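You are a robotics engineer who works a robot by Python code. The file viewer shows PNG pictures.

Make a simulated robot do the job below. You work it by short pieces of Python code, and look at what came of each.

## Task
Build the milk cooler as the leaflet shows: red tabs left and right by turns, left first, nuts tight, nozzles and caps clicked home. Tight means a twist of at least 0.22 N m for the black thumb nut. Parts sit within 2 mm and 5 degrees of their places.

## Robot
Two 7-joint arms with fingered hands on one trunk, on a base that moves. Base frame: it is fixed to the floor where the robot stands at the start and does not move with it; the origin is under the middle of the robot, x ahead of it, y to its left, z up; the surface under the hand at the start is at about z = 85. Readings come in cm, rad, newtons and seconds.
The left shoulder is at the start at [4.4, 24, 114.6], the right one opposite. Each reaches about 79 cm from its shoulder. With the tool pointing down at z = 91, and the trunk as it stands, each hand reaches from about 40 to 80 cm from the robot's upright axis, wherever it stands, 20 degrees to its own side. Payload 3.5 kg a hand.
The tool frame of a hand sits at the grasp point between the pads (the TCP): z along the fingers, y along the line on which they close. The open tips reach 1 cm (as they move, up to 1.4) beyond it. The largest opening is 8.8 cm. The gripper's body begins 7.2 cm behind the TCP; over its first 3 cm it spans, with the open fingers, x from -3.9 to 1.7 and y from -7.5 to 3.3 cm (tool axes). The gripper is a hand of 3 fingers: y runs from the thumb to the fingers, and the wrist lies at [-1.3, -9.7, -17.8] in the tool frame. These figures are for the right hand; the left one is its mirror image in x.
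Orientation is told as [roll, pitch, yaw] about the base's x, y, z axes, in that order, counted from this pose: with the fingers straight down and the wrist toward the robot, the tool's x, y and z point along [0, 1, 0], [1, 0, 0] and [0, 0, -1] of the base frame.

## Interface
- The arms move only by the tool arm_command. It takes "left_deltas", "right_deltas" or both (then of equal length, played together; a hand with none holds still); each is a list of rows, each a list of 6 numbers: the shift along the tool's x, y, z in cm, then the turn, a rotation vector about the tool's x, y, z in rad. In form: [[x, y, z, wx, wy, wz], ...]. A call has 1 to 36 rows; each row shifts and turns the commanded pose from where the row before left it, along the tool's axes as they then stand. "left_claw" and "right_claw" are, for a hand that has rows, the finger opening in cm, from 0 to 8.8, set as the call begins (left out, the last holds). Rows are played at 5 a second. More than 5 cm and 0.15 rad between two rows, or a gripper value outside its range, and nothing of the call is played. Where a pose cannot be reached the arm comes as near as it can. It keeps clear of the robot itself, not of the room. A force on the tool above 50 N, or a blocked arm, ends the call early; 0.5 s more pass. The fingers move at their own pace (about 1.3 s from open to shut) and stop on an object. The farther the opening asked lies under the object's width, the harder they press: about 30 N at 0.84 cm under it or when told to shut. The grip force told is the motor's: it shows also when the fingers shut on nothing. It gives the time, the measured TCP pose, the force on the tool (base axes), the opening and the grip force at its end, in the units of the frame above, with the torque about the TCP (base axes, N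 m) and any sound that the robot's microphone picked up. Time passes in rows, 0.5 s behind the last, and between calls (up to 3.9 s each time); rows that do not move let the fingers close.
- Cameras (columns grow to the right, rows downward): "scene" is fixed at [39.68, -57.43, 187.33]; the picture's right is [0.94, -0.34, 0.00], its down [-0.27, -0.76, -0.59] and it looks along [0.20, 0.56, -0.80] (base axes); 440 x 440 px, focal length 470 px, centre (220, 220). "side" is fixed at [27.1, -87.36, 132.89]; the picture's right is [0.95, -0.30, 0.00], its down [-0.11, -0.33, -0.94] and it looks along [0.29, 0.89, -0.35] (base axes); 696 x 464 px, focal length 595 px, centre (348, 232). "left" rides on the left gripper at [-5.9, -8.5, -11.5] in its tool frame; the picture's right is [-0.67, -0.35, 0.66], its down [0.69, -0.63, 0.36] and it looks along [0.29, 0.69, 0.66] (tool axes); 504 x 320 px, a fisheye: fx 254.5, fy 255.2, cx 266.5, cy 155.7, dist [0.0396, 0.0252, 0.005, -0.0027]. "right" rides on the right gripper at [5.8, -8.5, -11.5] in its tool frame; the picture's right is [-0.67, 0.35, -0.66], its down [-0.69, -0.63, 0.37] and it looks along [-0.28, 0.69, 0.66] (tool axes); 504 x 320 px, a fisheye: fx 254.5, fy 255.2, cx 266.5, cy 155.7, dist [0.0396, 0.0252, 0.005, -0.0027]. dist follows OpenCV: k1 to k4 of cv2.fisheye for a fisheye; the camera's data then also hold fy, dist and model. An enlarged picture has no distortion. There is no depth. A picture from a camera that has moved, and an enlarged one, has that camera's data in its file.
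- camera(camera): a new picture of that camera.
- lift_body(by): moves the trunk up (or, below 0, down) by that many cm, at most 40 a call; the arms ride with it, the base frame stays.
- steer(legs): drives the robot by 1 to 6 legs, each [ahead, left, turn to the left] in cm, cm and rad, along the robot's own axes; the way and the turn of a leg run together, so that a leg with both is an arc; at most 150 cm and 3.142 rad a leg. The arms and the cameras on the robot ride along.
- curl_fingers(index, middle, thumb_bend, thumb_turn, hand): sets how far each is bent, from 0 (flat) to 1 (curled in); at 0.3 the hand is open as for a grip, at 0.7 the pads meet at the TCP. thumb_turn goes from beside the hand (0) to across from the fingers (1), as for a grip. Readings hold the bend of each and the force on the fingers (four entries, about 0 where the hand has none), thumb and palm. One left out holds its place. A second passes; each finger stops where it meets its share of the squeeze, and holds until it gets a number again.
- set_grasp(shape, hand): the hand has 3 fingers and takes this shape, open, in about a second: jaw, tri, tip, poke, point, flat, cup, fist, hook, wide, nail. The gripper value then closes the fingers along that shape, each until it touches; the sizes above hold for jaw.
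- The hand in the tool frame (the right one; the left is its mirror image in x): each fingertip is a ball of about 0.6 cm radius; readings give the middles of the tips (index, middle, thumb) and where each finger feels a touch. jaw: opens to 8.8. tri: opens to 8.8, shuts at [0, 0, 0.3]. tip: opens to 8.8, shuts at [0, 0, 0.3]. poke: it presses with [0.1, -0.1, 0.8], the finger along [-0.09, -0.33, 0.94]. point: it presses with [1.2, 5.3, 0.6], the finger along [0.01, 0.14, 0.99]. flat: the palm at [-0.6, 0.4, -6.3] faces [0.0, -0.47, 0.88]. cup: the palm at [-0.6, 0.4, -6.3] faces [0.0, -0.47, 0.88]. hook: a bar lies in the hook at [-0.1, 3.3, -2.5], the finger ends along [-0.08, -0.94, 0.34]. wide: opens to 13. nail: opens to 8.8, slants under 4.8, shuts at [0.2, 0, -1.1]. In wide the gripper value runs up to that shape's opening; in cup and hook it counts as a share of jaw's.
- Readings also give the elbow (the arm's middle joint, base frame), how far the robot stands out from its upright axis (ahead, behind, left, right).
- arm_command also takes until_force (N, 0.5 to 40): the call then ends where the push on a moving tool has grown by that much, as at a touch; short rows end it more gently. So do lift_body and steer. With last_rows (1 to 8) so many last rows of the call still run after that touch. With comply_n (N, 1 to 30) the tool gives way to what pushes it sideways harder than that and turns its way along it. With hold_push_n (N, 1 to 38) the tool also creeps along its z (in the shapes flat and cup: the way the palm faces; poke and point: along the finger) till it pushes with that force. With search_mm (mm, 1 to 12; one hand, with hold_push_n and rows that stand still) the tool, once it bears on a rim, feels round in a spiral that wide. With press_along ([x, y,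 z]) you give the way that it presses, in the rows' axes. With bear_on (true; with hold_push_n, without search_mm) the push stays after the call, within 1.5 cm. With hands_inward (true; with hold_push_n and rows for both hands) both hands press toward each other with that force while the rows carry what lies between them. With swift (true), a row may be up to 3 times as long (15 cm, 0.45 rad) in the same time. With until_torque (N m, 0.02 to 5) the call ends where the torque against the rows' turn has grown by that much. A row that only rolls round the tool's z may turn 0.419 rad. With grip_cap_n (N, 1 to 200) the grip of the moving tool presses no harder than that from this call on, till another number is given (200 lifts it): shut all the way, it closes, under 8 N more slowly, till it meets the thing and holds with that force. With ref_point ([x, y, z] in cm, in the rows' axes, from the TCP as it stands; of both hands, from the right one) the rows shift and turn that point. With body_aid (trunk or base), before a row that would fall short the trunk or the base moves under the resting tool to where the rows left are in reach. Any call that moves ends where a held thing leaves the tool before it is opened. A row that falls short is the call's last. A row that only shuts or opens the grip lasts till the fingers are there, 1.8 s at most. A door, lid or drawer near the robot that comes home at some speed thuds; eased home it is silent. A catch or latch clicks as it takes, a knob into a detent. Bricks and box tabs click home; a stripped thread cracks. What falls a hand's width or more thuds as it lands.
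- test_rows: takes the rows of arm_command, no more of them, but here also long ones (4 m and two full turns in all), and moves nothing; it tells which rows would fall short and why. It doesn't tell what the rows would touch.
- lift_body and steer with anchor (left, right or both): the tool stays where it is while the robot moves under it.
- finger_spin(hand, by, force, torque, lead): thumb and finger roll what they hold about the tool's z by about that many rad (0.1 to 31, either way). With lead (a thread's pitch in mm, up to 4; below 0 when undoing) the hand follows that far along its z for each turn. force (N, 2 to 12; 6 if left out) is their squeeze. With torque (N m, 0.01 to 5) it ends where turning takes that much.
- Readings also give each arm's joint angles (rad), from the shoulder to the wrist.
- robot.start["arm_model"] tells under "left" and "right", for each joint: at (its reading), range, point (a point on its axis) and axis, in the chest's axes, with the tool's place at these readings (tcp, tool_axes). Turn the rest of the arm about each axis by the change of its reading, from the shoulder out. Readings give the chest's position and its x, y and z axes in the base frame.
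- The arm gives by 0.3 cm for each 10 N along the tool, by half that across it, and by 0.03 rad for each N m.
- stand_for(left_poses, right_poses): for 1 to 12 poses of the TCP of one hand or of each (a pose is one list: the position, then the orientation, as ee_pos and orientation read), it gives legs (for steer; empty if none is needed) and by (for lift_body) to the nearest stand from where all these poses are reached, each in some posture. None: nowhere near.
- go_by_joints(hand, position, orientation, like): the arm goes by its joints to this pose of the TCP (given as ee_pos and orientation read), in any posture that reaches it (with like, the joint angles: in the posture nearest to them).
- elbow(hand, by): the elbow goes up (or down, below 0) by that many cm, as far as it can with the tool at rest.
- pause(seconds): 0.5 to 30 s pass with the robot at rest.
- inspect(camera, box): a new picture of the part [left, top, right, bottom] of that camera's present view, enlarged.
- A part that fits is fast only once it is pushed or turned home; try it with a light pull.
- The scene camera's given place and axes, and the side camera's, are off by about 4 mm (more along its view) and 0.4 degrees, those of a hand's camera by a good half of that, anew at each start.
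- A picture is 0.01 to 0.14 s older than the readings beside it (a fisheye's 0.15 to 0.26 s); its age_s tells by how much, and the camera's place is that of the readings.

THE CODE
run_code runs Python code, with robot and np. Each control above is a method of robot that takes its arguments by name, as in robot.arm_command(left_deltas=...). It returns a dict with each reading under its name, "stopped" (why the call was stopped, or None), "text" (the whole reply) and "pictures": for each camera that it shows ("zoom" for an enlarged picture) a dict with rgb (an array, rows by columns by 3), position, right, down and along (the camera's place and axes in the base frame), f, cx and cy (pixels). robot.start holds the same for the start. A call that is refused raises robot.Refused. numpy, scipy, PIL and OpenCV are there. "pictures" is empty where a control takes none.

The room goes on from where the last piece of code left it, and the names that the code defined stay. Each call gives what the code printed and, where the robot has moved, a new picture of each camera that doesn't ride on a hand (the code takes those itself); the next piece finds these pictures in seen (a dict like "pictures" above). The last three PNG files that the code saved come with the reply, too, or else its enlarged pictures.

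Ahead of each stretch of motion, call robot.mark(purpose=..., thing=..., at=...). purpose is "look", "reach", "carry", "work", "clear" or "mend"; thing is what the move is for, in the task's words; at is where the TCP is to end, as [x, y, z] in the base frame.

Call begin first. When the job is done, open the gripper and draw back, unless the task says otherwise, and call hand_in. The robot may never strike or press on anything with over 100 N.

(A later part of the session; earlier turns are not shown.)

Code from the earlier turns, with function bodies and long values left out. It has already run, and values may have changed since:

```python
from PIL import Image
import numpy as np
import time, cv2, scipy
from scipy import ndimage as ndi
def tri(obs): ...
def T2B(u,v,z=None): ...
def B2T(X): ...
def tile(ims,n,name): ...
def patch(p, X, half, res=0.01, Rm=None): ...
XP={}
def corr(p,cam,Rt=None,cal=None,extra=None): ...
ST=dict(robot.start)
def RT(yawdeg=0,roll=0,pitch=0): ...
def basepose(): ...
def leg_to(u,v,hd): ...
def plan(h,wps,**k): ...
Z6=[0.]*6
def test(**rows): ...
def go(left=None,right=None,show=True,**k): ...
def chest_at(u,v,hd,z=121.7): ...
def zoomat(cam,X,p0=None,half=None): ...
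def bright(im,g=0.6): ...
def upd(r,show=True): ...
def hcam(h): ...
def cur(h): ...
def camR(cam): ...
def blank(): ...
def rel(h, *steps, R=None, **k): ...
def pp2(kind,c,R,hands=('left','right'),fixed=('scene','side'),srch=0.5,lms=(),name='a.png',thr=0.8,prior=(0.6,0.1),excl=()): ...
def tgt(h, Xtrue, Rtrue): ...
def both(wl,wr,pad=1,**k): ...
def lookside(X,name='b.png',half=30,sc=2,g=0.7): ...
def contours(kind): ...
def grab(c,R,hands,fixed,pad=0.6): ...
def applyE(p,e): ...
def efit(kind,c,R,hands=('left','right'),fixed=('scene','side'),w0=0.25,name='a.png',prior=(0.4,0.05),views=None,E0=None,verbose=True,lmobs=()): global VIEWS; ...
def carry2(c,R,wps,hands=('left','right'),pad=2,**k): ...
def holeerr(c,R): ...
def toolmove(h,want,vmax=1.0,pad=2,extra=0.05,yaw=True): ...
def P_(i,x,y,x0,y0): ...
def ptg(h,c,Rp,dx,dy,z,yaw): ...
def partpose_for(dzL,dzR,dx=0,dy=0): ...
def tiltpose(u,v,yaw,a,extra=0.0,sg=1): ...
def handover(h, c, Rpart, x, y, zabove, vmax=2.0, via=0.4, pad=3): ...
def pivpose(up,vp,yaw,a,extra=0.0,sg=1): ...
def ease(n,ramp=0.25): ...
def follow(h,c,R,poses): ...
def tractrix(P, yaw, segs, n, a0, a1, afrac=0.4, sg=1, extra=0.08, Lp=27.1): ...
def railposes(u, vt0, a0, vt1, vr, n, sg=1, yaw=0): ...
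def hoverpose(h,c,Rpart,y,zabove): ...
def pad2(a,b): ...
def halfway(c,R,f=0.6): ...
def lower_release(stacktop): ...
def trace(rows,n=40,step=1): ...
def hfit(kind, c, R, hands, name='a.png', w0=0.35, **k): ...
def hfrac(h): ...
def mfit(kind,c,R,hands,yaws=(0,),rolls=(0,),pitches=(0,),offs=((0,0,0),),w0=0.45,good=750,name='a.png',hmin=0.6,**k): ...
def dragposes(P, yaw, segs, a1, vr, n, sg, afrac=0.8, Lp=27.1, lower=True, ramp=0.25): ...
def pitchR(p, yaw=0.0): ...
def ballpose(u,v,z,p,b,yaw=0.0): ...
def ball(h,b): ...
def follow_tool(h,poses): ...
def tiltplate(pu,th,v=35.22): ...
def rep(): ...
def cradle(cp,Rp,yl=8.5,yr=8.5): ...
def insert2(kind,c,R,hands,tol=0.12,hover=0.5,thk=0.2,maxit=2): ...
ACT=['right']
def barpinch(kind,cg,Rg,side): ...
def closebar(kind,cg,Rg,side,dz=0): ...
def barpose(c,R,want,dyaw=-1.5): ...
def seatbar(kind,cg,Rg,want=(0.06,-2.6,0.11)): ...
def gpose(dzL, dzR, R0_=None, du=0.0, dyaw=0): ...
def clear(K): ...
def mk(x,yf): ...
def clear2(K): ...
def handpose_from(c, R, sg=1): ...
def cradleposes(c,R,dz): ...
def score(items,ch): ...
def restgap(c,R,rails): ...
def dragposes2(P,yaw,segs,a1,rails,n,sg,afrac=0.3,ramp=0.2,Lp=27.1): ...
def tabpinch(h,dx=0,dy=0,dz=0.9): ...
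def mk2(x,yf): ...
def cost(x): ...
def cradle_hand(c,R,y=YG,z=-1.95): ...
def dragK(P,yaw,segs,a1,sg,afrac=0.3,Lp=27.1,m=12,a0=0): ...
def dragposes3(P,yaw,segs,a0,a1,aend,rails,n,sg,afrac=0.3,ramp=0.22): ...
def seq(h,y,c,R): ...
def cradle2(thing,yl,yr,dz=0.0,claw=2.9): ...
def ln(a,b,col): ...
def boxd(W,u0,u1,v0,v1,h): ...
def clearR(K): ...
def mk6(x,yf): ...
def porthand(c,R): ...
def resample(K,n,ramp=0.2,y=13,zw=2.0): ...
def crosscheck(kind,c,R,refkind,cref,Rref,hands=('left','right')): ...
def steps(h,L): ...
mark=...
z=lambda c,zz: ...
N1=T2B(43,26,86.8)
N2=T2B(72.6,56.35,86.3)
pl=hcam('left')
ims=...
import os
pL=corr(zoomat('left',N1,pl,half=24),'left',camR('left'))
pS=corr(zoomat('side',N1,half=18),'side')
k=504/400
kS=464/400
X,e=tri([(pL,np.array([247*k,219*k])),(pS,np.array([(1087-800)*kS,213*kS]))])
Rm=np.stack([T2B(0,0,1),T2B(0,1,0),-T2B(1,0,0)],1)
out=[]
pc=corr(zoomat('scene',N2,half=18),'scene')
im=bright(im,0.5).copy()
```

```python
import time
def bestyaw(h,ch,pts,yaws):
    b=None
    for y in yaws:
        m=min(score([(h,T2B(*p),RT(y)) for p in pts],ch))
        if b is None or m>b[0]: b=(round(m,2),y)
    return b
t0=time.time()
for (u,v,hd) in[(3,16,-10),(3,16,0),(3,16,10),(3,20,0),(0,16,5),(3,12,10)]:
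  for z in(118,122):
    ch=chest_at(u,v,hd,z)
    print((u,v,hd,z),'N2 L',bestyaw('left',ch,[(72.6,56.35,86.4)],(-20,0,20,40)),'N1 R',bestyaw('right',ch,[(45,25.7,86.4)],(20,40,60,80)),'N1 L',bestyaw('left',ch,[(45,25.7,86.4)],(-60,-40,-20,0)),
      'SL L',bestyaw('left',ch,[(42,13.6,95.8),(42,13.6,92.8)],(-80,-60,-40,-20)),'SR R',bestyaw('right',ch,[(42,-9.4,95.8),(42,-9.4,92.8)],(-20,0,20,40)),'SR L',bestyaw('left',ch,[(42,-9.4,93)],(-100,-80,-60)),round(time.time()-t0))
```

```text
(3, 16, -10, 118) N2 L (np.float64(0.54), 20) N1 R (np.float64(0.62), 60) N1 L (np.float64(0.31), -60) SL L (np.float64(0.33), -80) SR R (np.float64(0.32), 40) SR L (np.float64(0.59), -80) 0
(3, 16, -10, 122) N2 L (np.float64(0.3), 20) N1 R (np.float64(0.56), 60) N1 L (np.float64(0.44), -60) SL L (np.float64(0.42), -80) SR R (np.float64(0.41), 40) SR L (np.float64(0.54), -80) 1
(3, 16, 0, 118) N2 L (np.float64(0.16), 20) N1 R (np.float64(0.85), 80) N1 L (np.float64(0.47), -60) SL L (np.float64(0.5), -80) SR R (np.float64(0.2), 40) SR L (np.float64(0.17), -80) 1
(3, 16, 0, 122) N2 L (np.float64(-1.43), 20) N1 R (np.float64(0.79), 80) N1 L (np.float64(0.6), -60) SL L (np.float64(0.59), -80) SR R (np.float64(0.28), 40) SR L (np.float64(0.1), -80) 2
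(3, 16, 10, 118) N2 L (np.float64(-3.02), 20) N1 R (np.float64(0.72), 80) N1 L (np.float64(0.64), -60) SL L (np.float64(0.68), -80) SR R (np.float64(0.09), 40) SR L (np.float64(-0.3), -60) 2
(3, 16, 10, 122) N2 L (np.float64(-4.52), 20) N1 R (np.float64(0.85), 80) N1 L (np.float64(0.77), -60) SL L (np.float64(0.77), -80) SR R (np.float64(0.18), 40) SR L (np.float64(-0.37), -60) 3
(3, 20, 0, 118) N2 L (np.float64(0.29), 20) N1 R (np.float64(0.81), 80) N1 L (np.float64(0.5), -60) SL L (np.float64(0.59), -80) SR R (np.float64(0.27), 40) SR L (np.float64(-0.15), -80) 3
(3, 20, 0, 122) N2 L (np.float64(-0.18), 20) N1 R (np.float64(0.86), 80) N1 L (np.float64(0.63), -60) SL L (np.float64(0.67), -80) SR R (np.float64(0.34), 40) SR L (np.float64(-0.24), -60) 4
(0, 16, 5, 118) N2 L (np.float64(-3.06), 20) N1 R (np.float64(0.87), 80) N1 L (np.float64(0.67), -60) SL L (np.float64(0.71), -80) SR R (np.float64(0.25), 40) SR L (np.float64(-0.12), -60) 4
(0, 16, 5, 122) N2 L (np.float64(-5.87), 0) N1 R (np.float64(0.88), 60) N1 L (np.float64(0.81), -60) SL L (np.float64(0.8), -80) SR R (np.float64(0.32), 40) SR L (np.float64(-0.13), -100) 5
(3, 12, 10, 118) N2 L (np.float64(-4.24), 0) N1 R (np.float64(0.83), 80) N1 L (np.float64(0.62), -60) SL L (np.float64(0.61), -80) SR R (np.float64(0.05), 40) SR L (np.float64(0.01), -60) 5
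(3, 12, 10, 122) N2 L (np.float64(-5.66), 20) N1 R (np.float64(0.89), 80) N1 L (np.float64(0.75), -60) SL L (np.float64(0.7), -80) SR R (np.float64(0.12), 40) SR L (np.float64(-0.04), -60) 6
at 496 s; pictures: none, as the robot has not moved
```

```python
def yawscan(h,ch,p,yaws): return ' '.join('%d:%.2f'%(y,score([(h,T2B(*p),RT(y))],ch)[0]) for y in yaws)
for (u,v,hd,z) in[(3,16,-10,120),(3,18,-14,122),(4,18,-10,122),(2,18,-14,119)]:
    ch=chest_at(u,v,hd,z);print(u,v,hd,z)
    print(' N2 L',yawscan('left',ch,(72.6,56.35,86.4),(-20,0,20,40,60)))
    print(' N1 R',yawscan('right',ch,(45,25.7,86.4),(0,20,40,60,80)))
    print(' SL L',yawscan('left',ch,(42,13.6,94.5),range(-160,1,20)))
    print(' SR R',yawscan('right',ch,(42,-9.4,94.5),range(-20,141,20)))
    print(' Z1 L',yawscan('left',ch,(65,11,89.5),range(-90,31,30)),' Z2 L',yawscan('left',ch,(65,5,89.5),range(-90,31,30)))
    print(' Z4 R',yawscan('right',ch,(65,-7,89.5),range(-30,91,30)),' Z3 R',yawscan('right',ch,(65,-1,89.5),range(-30,91,30)))
print({k:v for k,v in ST.items() if 'stand' in k or 'out' in k})
```

```text
3 16 -10 120
 N2 L -20:-0.02 0:0.33 20:0.43 40:0.39 60:0.19
 N1 R 0:0.21 20:0.40 40:0.54 60:0.59 80:0.58
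 SL L -160:0.35 -140:0.51 -120:0.67 -100:0.52 -80:0.39 -60:0.29 -40:0.24 -20:0.24 0:0.24
 SR R -20:0.22 0:0.22 20:0.27 40:0.37 60:0.50 80:0.65 100:0.49 120:0.33 140:0.18
 Z1 L -90:0.11 -60:0.61 -30:0.79 0:0.75 30:0.50  Z2 L -90:-1.38 -60:0.40 -30:0.58 0:0.49 30:0.02
 Z4 R -30:0.61 0:0.68 30:0.51 60:-0.16 90:-5.14  Z3 R -30:0.54 0:0.65 30:0.53 60:0.02 90:-5.14
3 18 -14 122
 N2 L -20:0.14 0:0.40 20:0.49 40:0.45 60:0.26
 N1 R 0:0.16 20:0.35 40:0.47 60:0.52 80:0.47
 SL L -160:0.41 -140:0.56 -120:0.68 -100:0.53 -80:0.41 -60:0.31 -40:0.27 -20:0.28 0:0.21
 SR R -20:0.33 0:0.34 20:0.40 40:0.51 60:0.65 80:0.65 100:0.49 120:0.36 140:0.20
 Z1 L -90:0.08 -60:0.59 -30:0.76 0:0.71 30:0.43  Z2 L -90:-2.05 -60:0.35 -30:0.53 0:0.42 30:-0.21
 Z4 R -30:0.37 0:0.44 30:0.17 60:-3.09 90:-7.12  Z3 R -30:0.29 0:0.43 30:0.22 60:-2.03 90:-7.04
4 18 -10 122
 N2 L -20:0.10 0:0.38 20:0.46 40:0.41 60:0.20
 N1 R 0:0.31 20:0.49 40:0.62 60:0.66 80:0.64
 SL L -160:0.41 -140:0.56 -120:0.72 -100:0.57 -80:0.44 -60:0.34 -40:0.30 -20:0.32 0:0.24
 SR R -20:0.23 0:0.24 20:0.31 40:0.41 60:0.54 80:0.68 100:0.51 120:0.36 140:0.21
 Z1 L -90:-0.11 -60:0.52 -30:0.70 0:0.65 30:0.35  Z2 L -90:-2.44 -60:0.26 -30:0.46 0:0.34 30:-1.12
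 Z4 R -30:0.61 0:0.66 30:0.47 60:-0.33 90:-5.37  Z3 R -30:0.55 0:0.65 30:0.51 60:-0.05 90:-5.18
2 18 -14 119
 N2 L -20:0.25 0:0.48 20:0.56 40:0.52 60:0.35
 N1 R 0:0.20 20:0.39 40:0.51 60:0.55 80:0.51
 SL L -160:0.34 -140:0.50 -120:0.65 -100:0.50 -80:0.37 -60:0.28 -40:0.23 -20:0.24 0:0.17
 SR R -20:0.30 0:0.30 20:0.37 40:0.47 60:0.62 80:0.60 100:0.44 120:0.28 140:0.12
 Z1 L -90:0.21 -60:0.65 -30:0.82 0:0.77 30:0.52  Z2 L -90:-0.52 -60:0.44 -30:0.61 0:0.51 30:0.04
 Z4 R -30:0.44 0:0.51 30:0.27 60:-1.96 90:-6.77  Z3 R -30:0.37 0:0.50 30:0.32 60:-1.65 90:-6.76
{'stands out': [64.4, 26.5, 54.0, 30.9], "left joints allow a turn about the tool's z of": [1.047, -2.094], "right joints allow a turn about the tool's z of": [0.524, -2.269], 'left hand out of reach, approached as far as the arm can': 'row 4 (row 4: the arm is stretched; short by 0.3 cm and 0.017 rad)'}
at 496 s; pictures: none, as the robot has not moved
```

```python
X,Rh=cur('right')
mark('clear','grey cover',T2B(41,3,100))
rows=[Z6]*2+plan('right',[(X+[0,0,4.0],None,2),(T2B(40.5,3,100),RT(18))],vmax=2.5)
r=go(right=rows,right_claw=6.6,grip_cap_n=200)
leg=leg_to(4,18,-11);print(leg)
# where the hands will be
x,y,a=ST['robot x, y, heading']
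for h in('left','right'):
    P=cur(h)[0];d=P[:2]-[x,y];th=leg[2];d=np.array([[np.cos(th),-np.sin(th)],[np.sin(th),np.cos(th)]])@d
    print(h,B2T(np.r_[T2B(4,18)+d,P[2]]))
```

```text
t 499.4 stopped None {}
  right [ 40.49   2.95 100.01] rp [-0.001, 0.004] yaw 18.15 F [0.1 0.7 0.2] meanF None M [ 0.01  0.01 -0.02] gap 6.57 gf 0.1 ff [0.0, 0.0, 0.1, 0.1, 0.1, 0.0] tips [[0.46, 3.89, 0.3], [-0.89, 3.9, 0.3], [0.03, -4.03, 0.15]] q [ 1.23  0.11 -0.99  1.51  1.15 -2.06  1.94]
[7.80311248115328, 37.01240957970539, -0.4178338435007088]
left [68.80142701 40.75289777 97.94      ]
right [ 52.71783004  20.24121309 100.01      ]
at 499 s; pictures: scene, side
```

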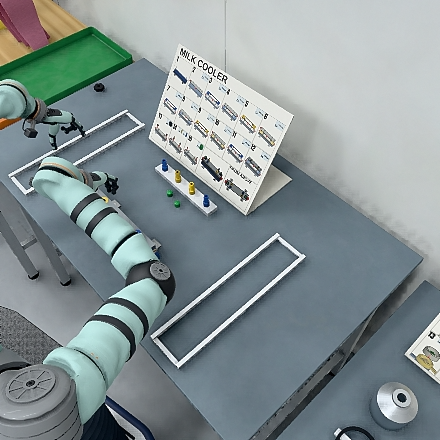

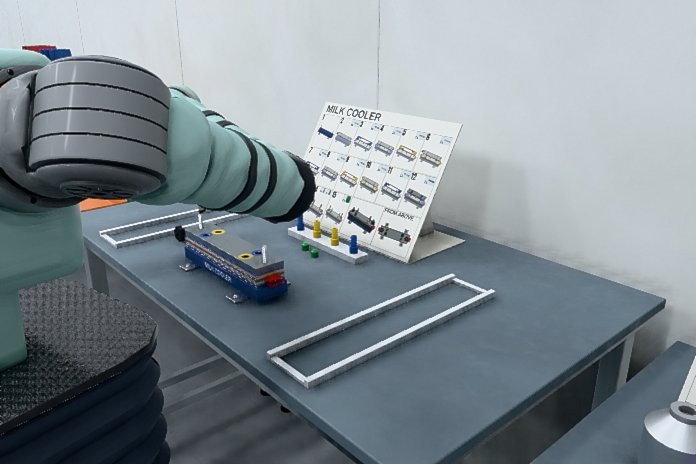

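```python
mark('reach','black thumb nuts',T2B(52.7,20.2,100))
ACT[:]=['left','right']
r=upd(robot.steer(legs=[leg]));print(basepose(),ST['chest'] if 'chest' in ST else [k for k in ST if 'chest' in k])
for h in ACT: print(h,B2T(ST[h+'_elbow']))
```

```text
t 502.4 stopped None {}
  left [68.85 40.65 97.84] rp [-0.007, 0.004] yaw -28.66 F [-0.1 -0.6 -0.1] meanF None M [ 0.01 -0.   -0.03] gap 7.2 gf 0.2 ff [0.1, 0.0, 0.0, 0.1, 0.0, 0.1] tips [[-0.09, 4.16, 0.34], [0.66, -0.27, -3.98], [0.02, -4.29, 0.18]] q [ 0.92  1.12 -0.79  1.39  1.58 -1.08  0.39]
  right [ 52.74  20.01 100.  ] rp [-0.002, 0.005] yaw -5.80 F [-0.3 -0.5  0.5] meanF None M [0. 0. 0.] gap 6.57 gf 0.0 ff [0.0, 0.0, 0.0, 0.0, 0.0, 0.1] tips [[0.46, 3.89, 0.3], [-0.89, 3.9, 0.3], [0.03, -4.03, 0.15]] q [ 1.23  0.11 -0.99  1.51  1.15 -2.06  1.94]
(array([ 3.99209856, 18.03388336]), np.float64(-11.009520066148054)) ['chest position', 'chest axes']
left [ 35.29951323  59.39016809 116.93      ]
right [ 31.92345017  -6.28033669 111.62      ]
at 502 s; pictures: scene, side
```

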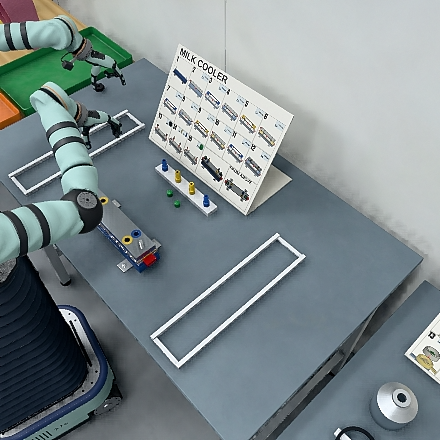

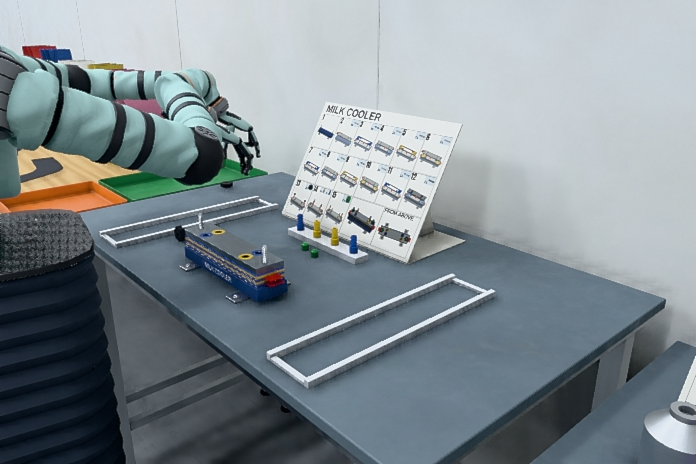

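```python
upd(robot.set_grasp(shape='tip',hand='right'),False);upd(robot.set_grasp(shape='tip',hand='left'),False)
Rr=RT(50);Pr=T2B(41.0,25.7,88.1)-Rr@np.array([0,-3.25,0.2])
Rl=RT(0);Pl=T2B(72.6,56.35,89.5)
rr=plan('right',[(Pr+T2B(0.3,-0.3,6.5),Rr,3.5),(Pr,Rr)],vmax=3.2,acc=0.9)
rl=plan('left',[(Pl+T2B(-0.3,-2,3.5),Rl,2),(Pl,Rl)],vmax=3.0,acc=0.9,n=len(rr))
print(len(rr),len(rl));test(left=rl,right=rr)
mark('reach','black thumb nuts',Pr)
r=go(left=rl+[Z6]*2,right=rr+[Z6]*2,left_claw=5.2,right_claw=5.2)
for h in ACT: print(h,B2T(ST[h+'_elbow']))
pr=hcam('right');pl=hcam('left')
ims=[zoomat('right',N1,pr,half=50)['rgb'],zoomat('left',N2,pl,half=50)['rgb'],zoomat('scene',N1,half=25)['rgb'],zoomat('side',N1,half=22)['rgb']]
Image.fromarray(bright(np.hstack([cv2.resize(i,(int(i.shape[1]*400/i.shape[0]),400)) for i in ims]),0.6)).save('c.png')
```

```text
14 14
test: every row is in reach
t 508.7 stopped None {}
  left [72.64 56.38 89.7 ] rp [0.002, 0.002] yaw -0.30 F [0.3 0.6 0.6] meanF [ 0.05 -0.29  0.07] M [ 0.02 -0.02  0.01] gap 5.31 gf 0.1 ff [0.0, 0.0, 0.0, 0.0, 0.0, 0.0] tips [[0.0, 3.16, 0.34], [0.73, -0.26, -3.91], [-0.04, -3.33, 0.29]] q [ 0.83  1.05 -0.77  0.93  1.42 -0.87  0.44]
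  right [43.11 28.19 88.3 ] rp [-0.002, -0.001] yaw 49.95 F [-0.7 -0.2 -0.3] meanF [ 0.16 -0.39  0.03] M [ 0.01 -0.01  0.02] gap 5.02 gf 0.1 ff [0.0, 0.0, 0.1, 0.0, 0.0, 0.1] tips [[0.0, 3.16, 0.24], [-0.74, -0.24, -4.06], [-0.03, -3.24, 0.2]] q [ 1.03  0.12 -1.23  1.56  0.97 -1.26  0.88]
left [ 34.6184787   58.97750361 114.        ]
right [ 28.6207755   -7.33049859 105.73      ]
at 509 s; pictures: scene, side, c.png
```

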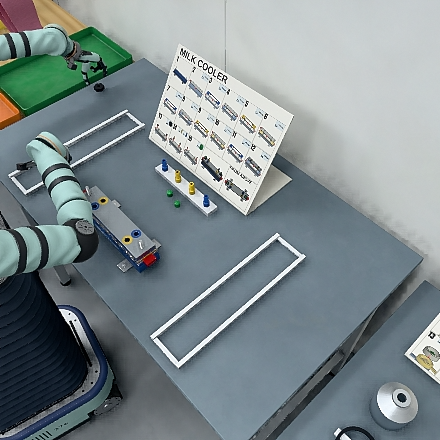

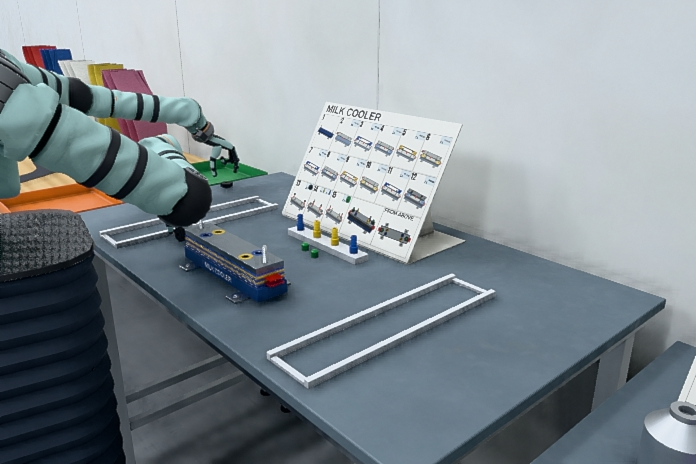

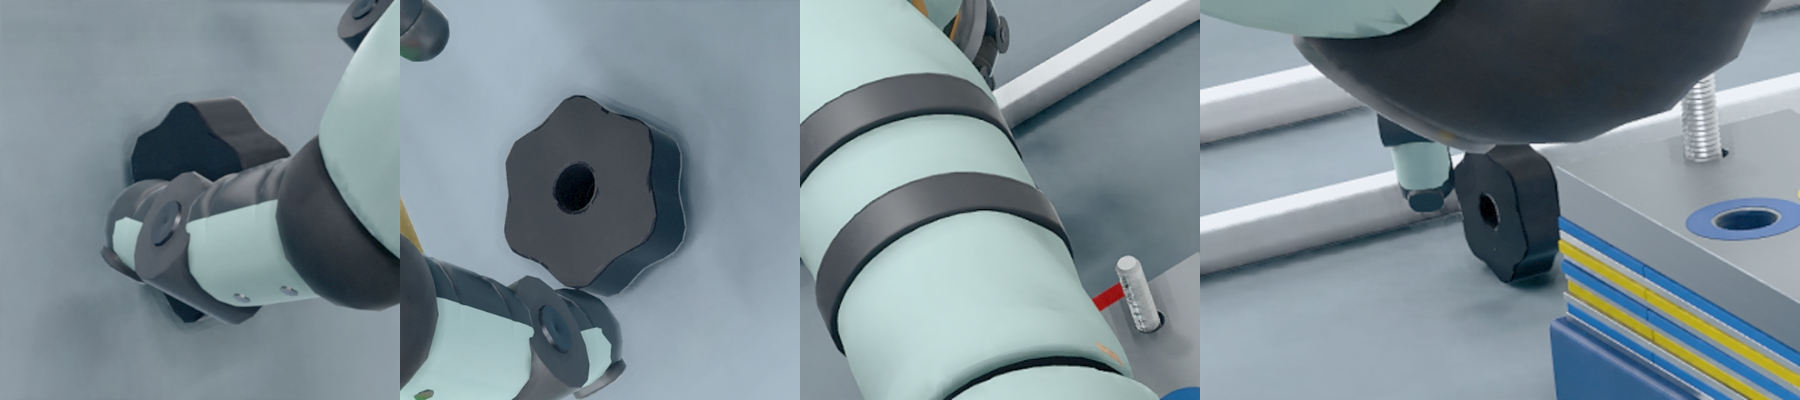

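```python
mark('mend','black thumb nut that lies on its rim',Pr+T2B(2.0,0,0))
r=go(right=steps('right',[(0.4,0,0),(0.75,0,0),(1.05,0,0),(1.35,0,0),(1.65,0,0),(1.9,0,0),(2.05,0,0)])+[Z6]*2,until_force=6)
pr=hcam('right');N1=T2B(45.2,25.7,86.5)
ims=[zoomat('right',N1,pr,half=70)['rgb'],zoomat('scene',N1,half=25)['rgb'],zoomat('side',N1,half=22)['rgb']]
Image.fromarray(bright(np.hstack([cv2.resize(i,(int(i.shape[1]*450/i.shape[0]),450)) for i in ims]),0.6)).save('a.png')
```

```text
t 510.7 stopped None {}
  left [72.63 56.39 89.71] rp [0.002, 0.002] yaw -0.30 F [ 0.3 -0.5 -0.4] meanF [0.17 0.16 0.4 ] M [-0.02 -0.   -0.01] gap 5.31 gf 0.2 ff [0.1, 0.1, 0.0, 0.1, 0.0, 0.1] tips [[0.0, 3.16, 0.34], [0.73, -0.26, -3.91], [-0.04, -3.33, 0.29]] q [ 0.83  1.05 -0.77  0.93  1.42 -0.87  0.44]
  right [45.03 28.08 88.29] rp [-0.002, -0.001] yaw 49.95 F [-0.4 -0.4 -0.6] meanF [-0.17  0.01 -0.15] M [0.02 0.   0.  ] gap 5.02 gf 0.2 ff [0.0, 0.1, 0.0, 0.1, 0.0, 0.1] tips [[0.0, 3.16, 0.24], [-0.74, -0.24, -4.06], [-0.03, -3.24, 0.2]] q [ 1.06  0.1  -1.21  1.47  1.   -1.22  0.81]
at 511 s; pictures: scene, side, a.png
```

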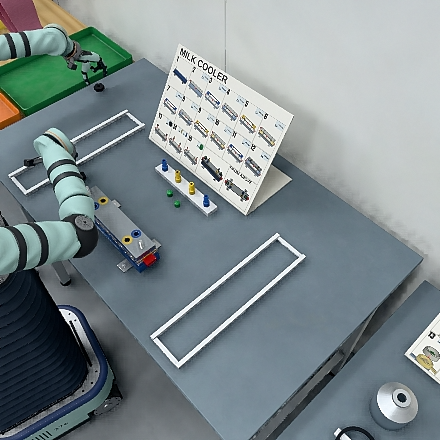

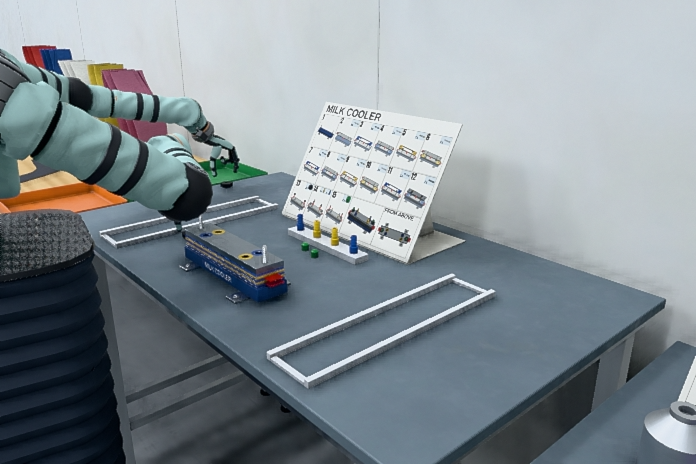

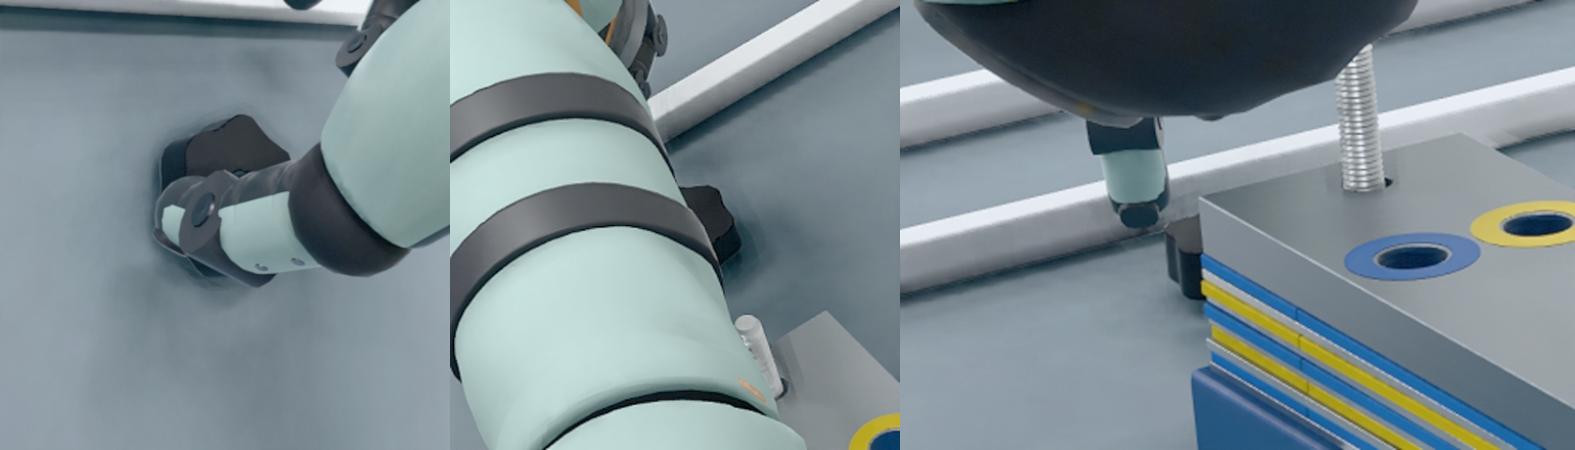

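```python
def nutr(a): return 1.66+0.14*np.cos(6*a)
def nutdraw(im,res,d=(0,0),ph=0,hole=0.42):
    im=im.copy();n=im.shape[0]/2
    for a in np.linspace(0,2*np.pi,72,endpoint=False):
        for r_ in(nutr(a-ph),hole):
            if r_==hole and int(round(a/(2*np.pi)*72))%4: continue
            cv2.circle(im,(int(round(n-(d[1]+r_*np.sin(a))/res)),int(round(n-(d[0]+r_*np.cos(a))/res))),1,(255,0,0),-1)
    return im
def nutfit(p,X,Rm=None,srch=0.6,res=0.01,hole=0.42,phs=None):
    im,Rm=patch(p,X,1.9+srch+0.1,res,Rm);f=np.log(im.astype(np.float32).mean(-1)+8)
    gu=-ndi.gaussian_filter(f,1.5,order=(1,0));gv=-ndi.gaussian_filter(f,1.5,order=(0,1));n=im.shape[0]/2-0.5
    a=np.linspace(0,2*np.pi,120,endpoint=False)
    def sc(du,dv,ph):
        r_=nutr(a-ph);dr=-0.84*np.sin(6*(a-ph));nu=r_*np.cos(a)+dr*np.sin(a);nv=r_*np.sin(a)-dr*np.cos(a);l=np.hypot(nu,nv);nu/=l;nv/=l
        s=0
        for rr_,nu_,nv_,w in((r_,nu,nv,1),(hole,np.cos(a),np.sin(a),0.5)):
            U=n-(du[...,None]+rr_*np.cos(a))/res;V=n-(dv[...,None]+rr_*np.sin(a))/res
            g=ndi.map_coordinates(gu,[U,V],order=1)*nu_+ndi.map_coordinates(gv,[U,V],order=1)*nv_
            s=s+w*np.sqrt(np.abs(g)).mean(-1)
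        return s
    g=np.arange(-srch,srch+1e-6,0.03);DU,DV=np.meshgrid(g,g,indexing='ij');best=(-1,)
    for ph in np.radians(np.arange(0,60,3) if phs is None else phs):
        S=sc(DU,DV,ph);i=np.unravel_index(S.argmax(),S.shape)
        if S[i]>best[0]: best=(S[i],DU[i],DV[i],ph)
    g=np.arange(-0.04,0.041,0.005);DU,DV=np.meshgrid(best[1]+g,best[2]+g,indexing='ij')
    for ph in best[3]+np.radians(np.arange(-2,2.1,0.5)):
        S=sc(DU,DV,ph);i=np.unravel_index(S.argmax(),S.shape)
        if S[i]>best[0]: best=(S[i],DU[i],DV[i],ph)
    s,du,dv,ph=best
    return np.asarray(X)+du*Rm[:,0]+dv*Rm[:,1],np.degrees(ph),nutdraw(bright(im,0.5),res,(du,dv),ph,hole),s
def hz(h,X,p0,half=50): return corr(zoomat(h,X,p0,half=half),h,camR(h))
out=[]
pl=hcam('left');N2=T2B(72.6,56.35,86.58);N1=T2B(45.2,25.7,86.58)
for nm,p,X in(('N1 r',hz('right',N1,pr,60),N1),('N1 sc',corr(zoomat('scene',N1),'scene'),N1),('N2 l',hz('left',N2,pl),N2),('N2 sc',corr(zoomat('scene',N2),'scene'),N2)):
    c,ph,im,s=nutfit(p,X,srch=0.8);print(nm,B2T(c).round(2),round(ph,1),round(s,3));out.append(im)
tile(out,4,'a.png')
```

```text
N1 r [45.37 25.83 86.58] 17.0 0.309
N1 sc [45.36 25.9  86.58] 17.0 0.254
N2 l [72.54 56.51 86.58] 27.5 0.618
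N2 sc [72.61 56.33 86.58] 26.5 0.533
at 511 s; pictures: none, as the robot has not moved
```

View /workdir/runs/start0/a.png

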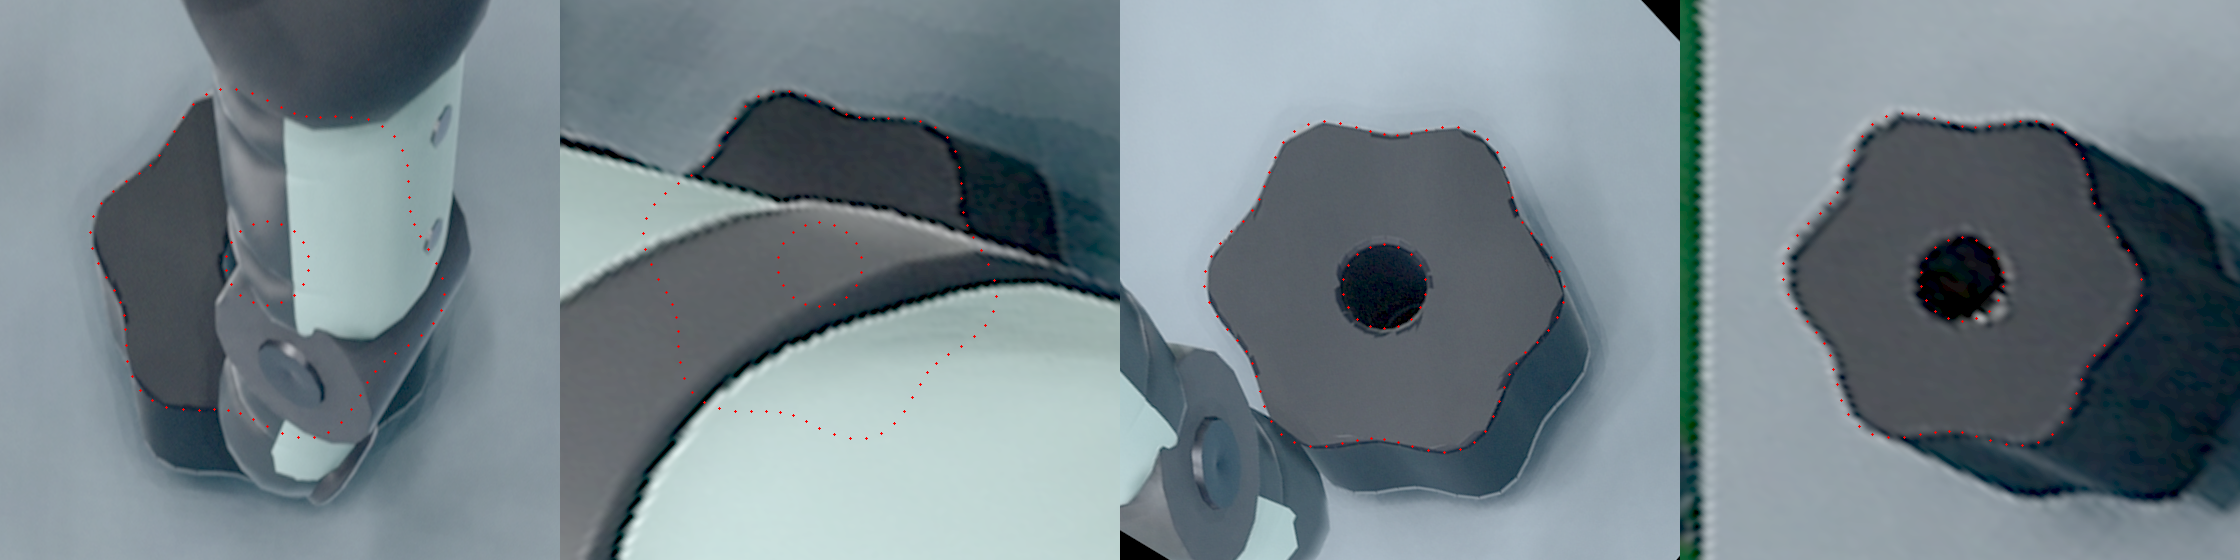

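```python
Rr=RT(47);Rl=RT(-2.5)
Pr=T2B(45.37,25.85,86.42)+Rr@np.array([0.0,0.04,0]);Pl=T2B(72.55,56.47,86.42)+Rl@np.array([0.0,0.08,0])
rr=plan('right',[(Pr+[0,0,1.7],Rr,0.8),(Pr,Rr)],vmax=1.2,acc=0.6)
rl=plan('left',[(Pl+[0,0,1.7],Rl,0.8),(Pl,Rl)],vmax=1.2,acc=0.6,n=len(rr))
mark('reach','black thumb nuts',Pr)
r=go(left=rl+[Z6]*2,right=rr+[Z6]*2,until_force=6)
def intool(h,c): X,R=cur(h);return R.T@(c-X)
out=[]
for h,X,ph0 in(('right',N1,17),('left',N2,27.5)):
    p0=hcam(h);c,ph,im,s=nutfit(hz(h,X,p0,60),X,srch=0.5,phs=np.arange(ph0-6,ph0+7,3));print(h,B2T(c).round(2),round(ph,1),round(s,3),intool(h,c).round(2));out.append(im)
c,ph,im,s=nutfit(corr(zoomat('scene',N2),'scene'),N2);out.append(im)
out.append(bright(zoomat('side',N2,half=20)['rgb'],0.6))
tile(out,4,'b.png')
```

```text
t 512.7 stopped None {}
  left [72.87 56.57 86.41] rp [0.006, 0.001] yaw -2.07 F [ 0.1 -0.2 -0.4] meanF [ 0.13  0.36 -0.03] M [-0.01  0.01  0.  ] gap 5.31 gf 0.1 ff [0.1, 0.0, 0.0, 0.0, 0.1, 0.1] tips [[0.0, 3.16, 0.34], [0.73, -0.26, -3.91], [-0.04, -3.33, 0.29]] q [ 0.82  0.98 -0.76  0.81  1.44 -0.79  0.28]
  right [45.54 25.92 86.4 ] rp [-0.001, -0.002] yaw 47.20 F [-0.6  0.4 -0.4] meanF [-0.5  -0.26 -0.4 ] M [-0.01 -0.03 -0.03] gap 5.02 gf 0.0 ff [0.0, 0.0, 0.0, 0.0, 0.0, 0.1] tips [[0.0, 3.16, 0.24], [-0.74, -0.24, -4.06], [-0.03, -3.24, 0.2]] q [ 1.    0.15 -1.22  1.49  0.94 -1.18  0.83]
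right [45.29 25.75 86.58] 17.0 0.485 [ 0.07 -0.3  -0.18]
left [72.58 56.42 86.58] 27.5 0.572 [-0.16 -0.29 -0.17]
at 513 s; pictures: scene, side
```

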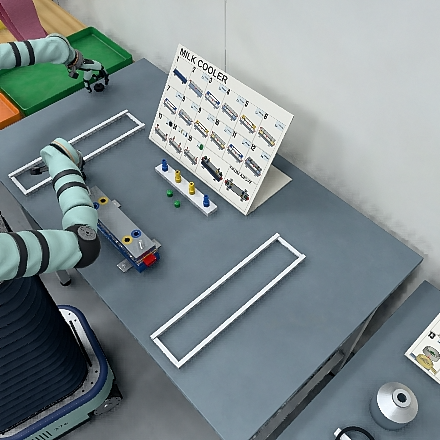

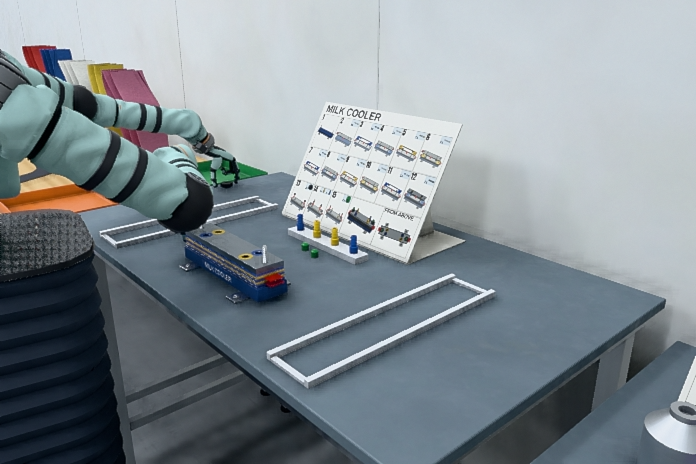

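View /workdir/runs/start0/b.png

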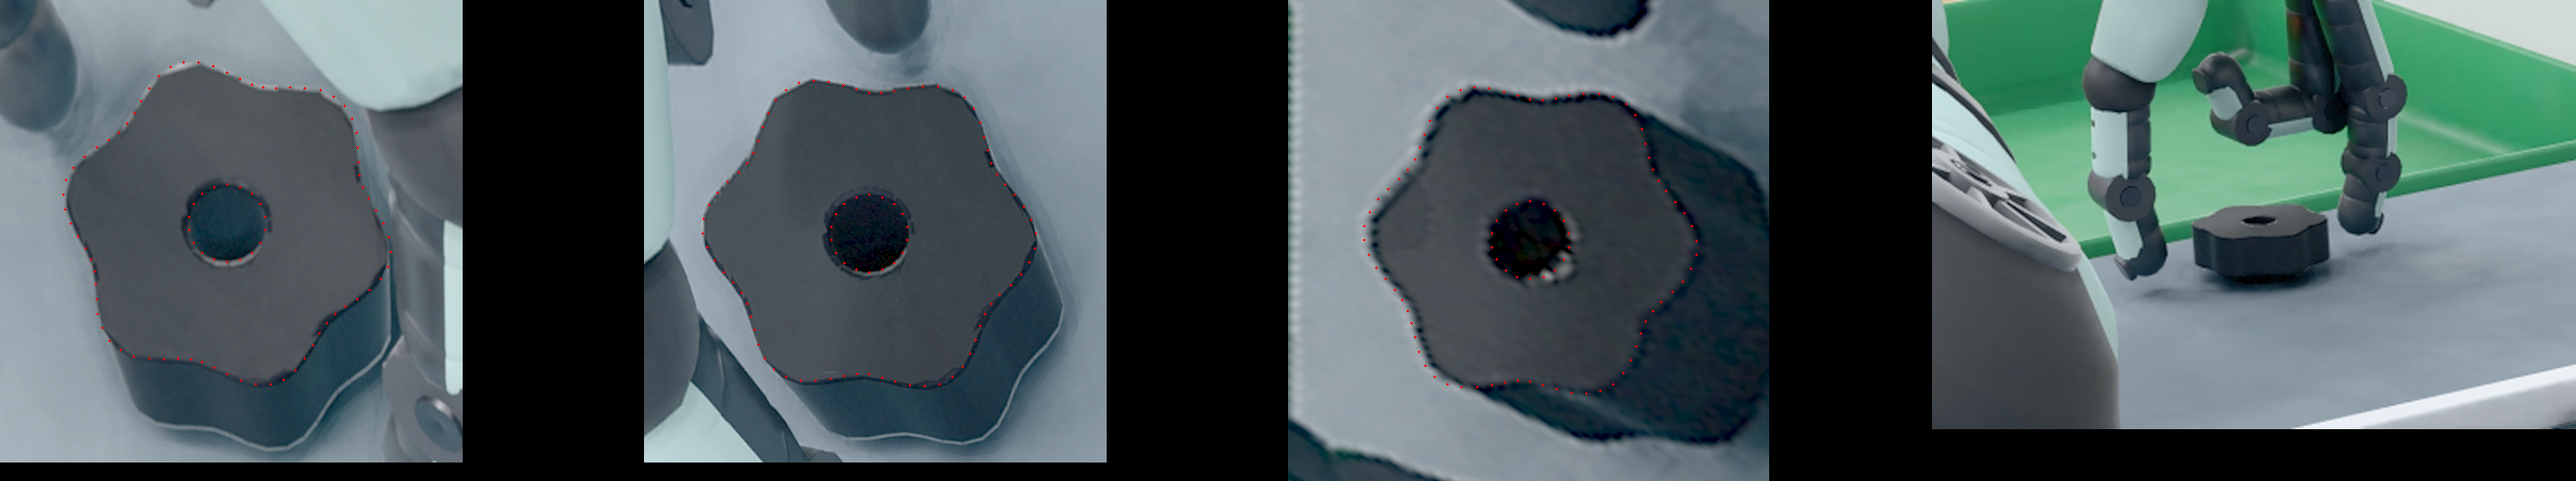

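```python
r=go(left=[[-0.12,-0.17,0,0,0,0]]+[Z6]*6,right=[[0.05,-0.22,0,0,0,0]]+[Z6]*6,left_claw=0,right_claw=0,grip_cap_n=10)
out=[]
for h,X,ph0 in(('right',N1,17),('left',N2,27.5)):
    p0=hcam(h);c,ph,im,s=nutfit(hz(h,X,p0,60),X,srch=0.5,phs=np.arange(ph0-9,ph0+10,3));print(h,B2T(c).round(2),round(ph,1),round(s,3),intool(h,c).round(2));out.append(im)
out.append(bright(zoomat('side',N2,half=20)['rgb'],0.6))
tile(out,3,'nut1.png')
```

```text
t 514.5 stopped None {'left_touch': [[-0.01, 1.71, 0.22], None, [0.08, -1.9, 0.19]], 'right_touch': [[-0.11, 1.56, 0.31], None, [-0.01, -1.75, 0.2]]}
  left [72.49 56.39 86.55] rp [0.004, 0.001] yaw -2.07 F [0.1 0.3 0.3] meanF [-0.04  0.09 -0.16] M [-0.02  0.02 -0.01] gap 3.01 gf 10.0 ff [8.6, 0.0, 0.1, 0.0, 8.8, 0.0] tips [[-0.04, 1.88, 0.36], [0.69, -0.26, -4.5], [-0.04, -2.27, 0.19]] q [ 0.81  0.98 -0.76  0.83  1.43 -0.79  0.3 ]
  right [45.31 25.79 86.45] rp [-0.001, -0.002] yaw 47.20 F [0.2 0.2 0.2] meanF [-0.13  0.06 -0.25] M [-0.03  0.01 -0.02] gap 2.99 gf 10.1 ff [9.2, 0.1, 0.0, 0.0, 9.4, 0.1] tips [[0.01, 1.89, 0.32], [-0.66, -0.33, -4.46], [-0.04, -2.21, 0.26]] q [ 1.    0.15 -1.22  1.5   0.94 -1.19  0.83]
right [45.32 25.57 86.58] 17.5 0.434 [-0.16 -0.15 -0.13]
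left [72.16 56.3  86.58] 23.5 0.495 [-0.1  -0.32 -0.03]
at 515 s; pictures: scene, side
```

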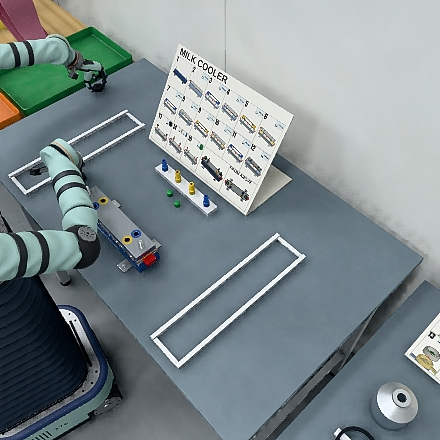

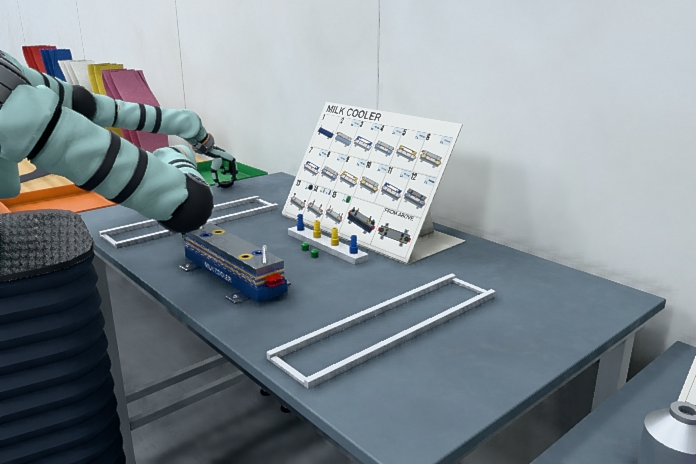

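View /workdir/runs/start0/nut1.png

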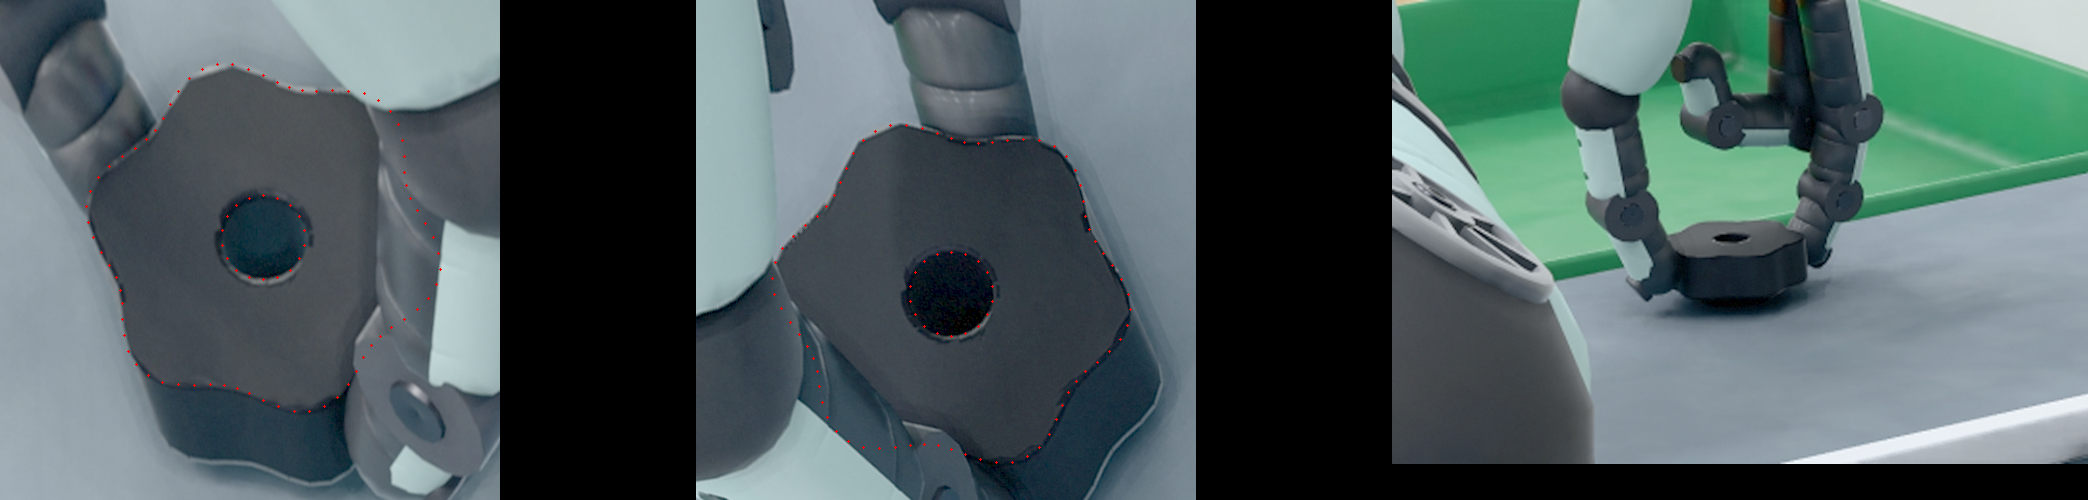

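```python
NT={'left':np.array([-0.07,-0.24,-0.05]),'right':np.array([-0.12,-0.16,-0.13])}
Rl=RT(-50);Rr=RT(85)
Pl=XP['SL']+[0,0,2.1]-Rl@NT['left'];Pr=XP['SR']+[0,0,2.1]-Rr@NT['right']
Xl,_=cur('left');Xr,_=cur('right')
wl=[(Xl+T2B(-0.5,-0.7,8),None,5),(T2B(45,19,100),RT(-46),4),(Pl+[0,0,1.0],Rl,0.7),(Pl,Rl)]
wr=[(Xr+T2B(0,-0.3,12.5),RT(50),4.5),(T2B(42.3,-6,99.8),RT(82),2.5),(Pr+[0,0,1.0],Rr,0.7),(Pr,Rr)]
rl=plan('left',wl,vmax=3.4,acc=0.8);rr=plan('right',wr,vmax=3.4,acc=0.8,n=len(rl));rl=plan('left',wl,vmax=3.4,acc=0.8,n=len(rr))
print(len(rl),len(rr));test(left=rl,right=rr);trace({'left':rl,'right':rr},step=2)
```

```text
22 22
test: every row is in reach
left [[72.4, 56.3, 87.2], [72.2, 55.9, 91.0], [69.5, 52.3, 95.0], [65.5, 46.9, 95.9], [61.6, 41.5, 96.7], [57.6, 36.1, 97.5], [53.6, 30.7, 98.3], [49.6, 25.3, 99.1], [45.7, 19.9, 99.7], [43.3, 15.6, 98.7], [42.3, 13.5, 97.4]]
right [[45.3, 25.8, 87.0], [45.3, 25.7, 89.7], [45.3, 25.6, 94.5], [45.1, 22.8, 98.9], [44.5, 17.2, 99.2], [44.0, 11.6, 99.3], [43.5, 6.0, 99.5], [42.9, 0.4, 99.6], [42.4, -4.6, 99.7], [42.1, -7.9, 98.6], [41.9, -9.2, 97.2]]
at 515 s; pictures: scene, side
```

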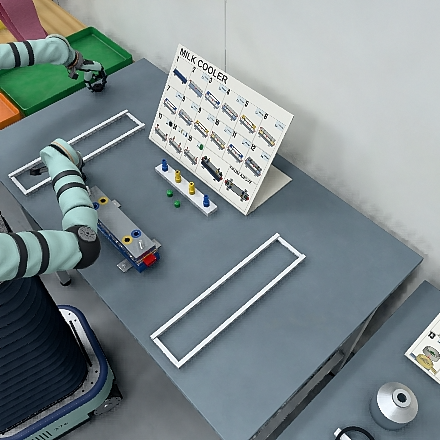

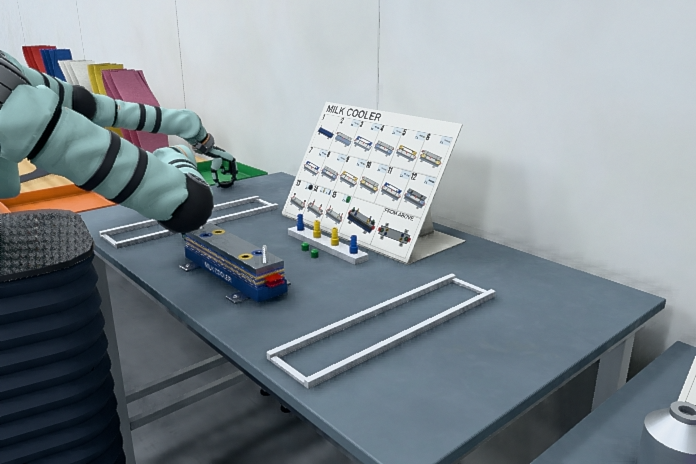

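```python
mark('carry','black thumb nuts',Pl-[0,0,0.8])
r=go(left=rl+[Z6]*2,right=rr+[Z6]*2)
for h in ACT: print(h,B2T(ST[h+'_elbow']))
P0={h:hcam(h) for h in ACT}
ims=[]
for k in('SL','SR'):
    for cam in('left','right','scene','side'):
        z_=zoomat(cam,XP[k],P0.get(cam),half=(75 if (cam=='left')==(k=='SL') else 30) if cam in P0 else 20)
        ims.append(np.zeros((400,400,3),np.uint8) if z_ is None else bright(cv2.resize(z_['rgb'][:, (z_['rgb'].shape[1]-z_['rgb'].shape[0])//2:][:,:z_['rgb'].shape[0]],(400,400)),0.6))
tile(ims,4,'nut2.png')
```

```text
t 520.3 stopped None {'left_touch': [[0.03, 1.6, 0.33], None, [0.08, -1.86, 0.19]], 'right_touch': [[-0.02, 1.57, 0.22], None, [0.06, -1.81, 0.12]]}
  left [42.15 13.65 96.72] rp [0.001, -0.007] yaw -50.03 F [-0.7 -0.   0.2] meanF [ 0.05  0.15 -0.07] M [-0.01 -0.02 -0.01] gap 2.83 gf 10.5 ff [8.5, 0.1, 0.1, 0.0, 8.4, 0.0] tips [[-0.04, 1.88, 0.36], [0.71, -0.17, -4.9], [0.1, -2.38, 0.19]] q [ 0.96  0.76 -1.07  2.22  1.13 -1.56  1.34]
  right [41.86 -9.27 96.56] rp [0.006, -0.001] yaw 85.02 F [-0.5  0.1 -0.5] meanF [-0.1  -0.05 -0.61] M [-0.02  0.03  0.  ] gap 2.98 gf 10.1 ff [8.3, 0.1, 0.0, 0.0, 8.3, 0.0] tips [[0.08, 1.92, 0.29], [-0.64, -0.24, -4.91], [0.07, -2.19, 0.21]] q [ 0.79  1.05 -0.73  1.78  2.21 -1.49 -0.55]
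left [ 38.36589238  50.4673984  110.9       ]
right [ 16.54672904 -32.08949296 113.5       ]
at 520 s; pictures: scene, side, nut2.png
```

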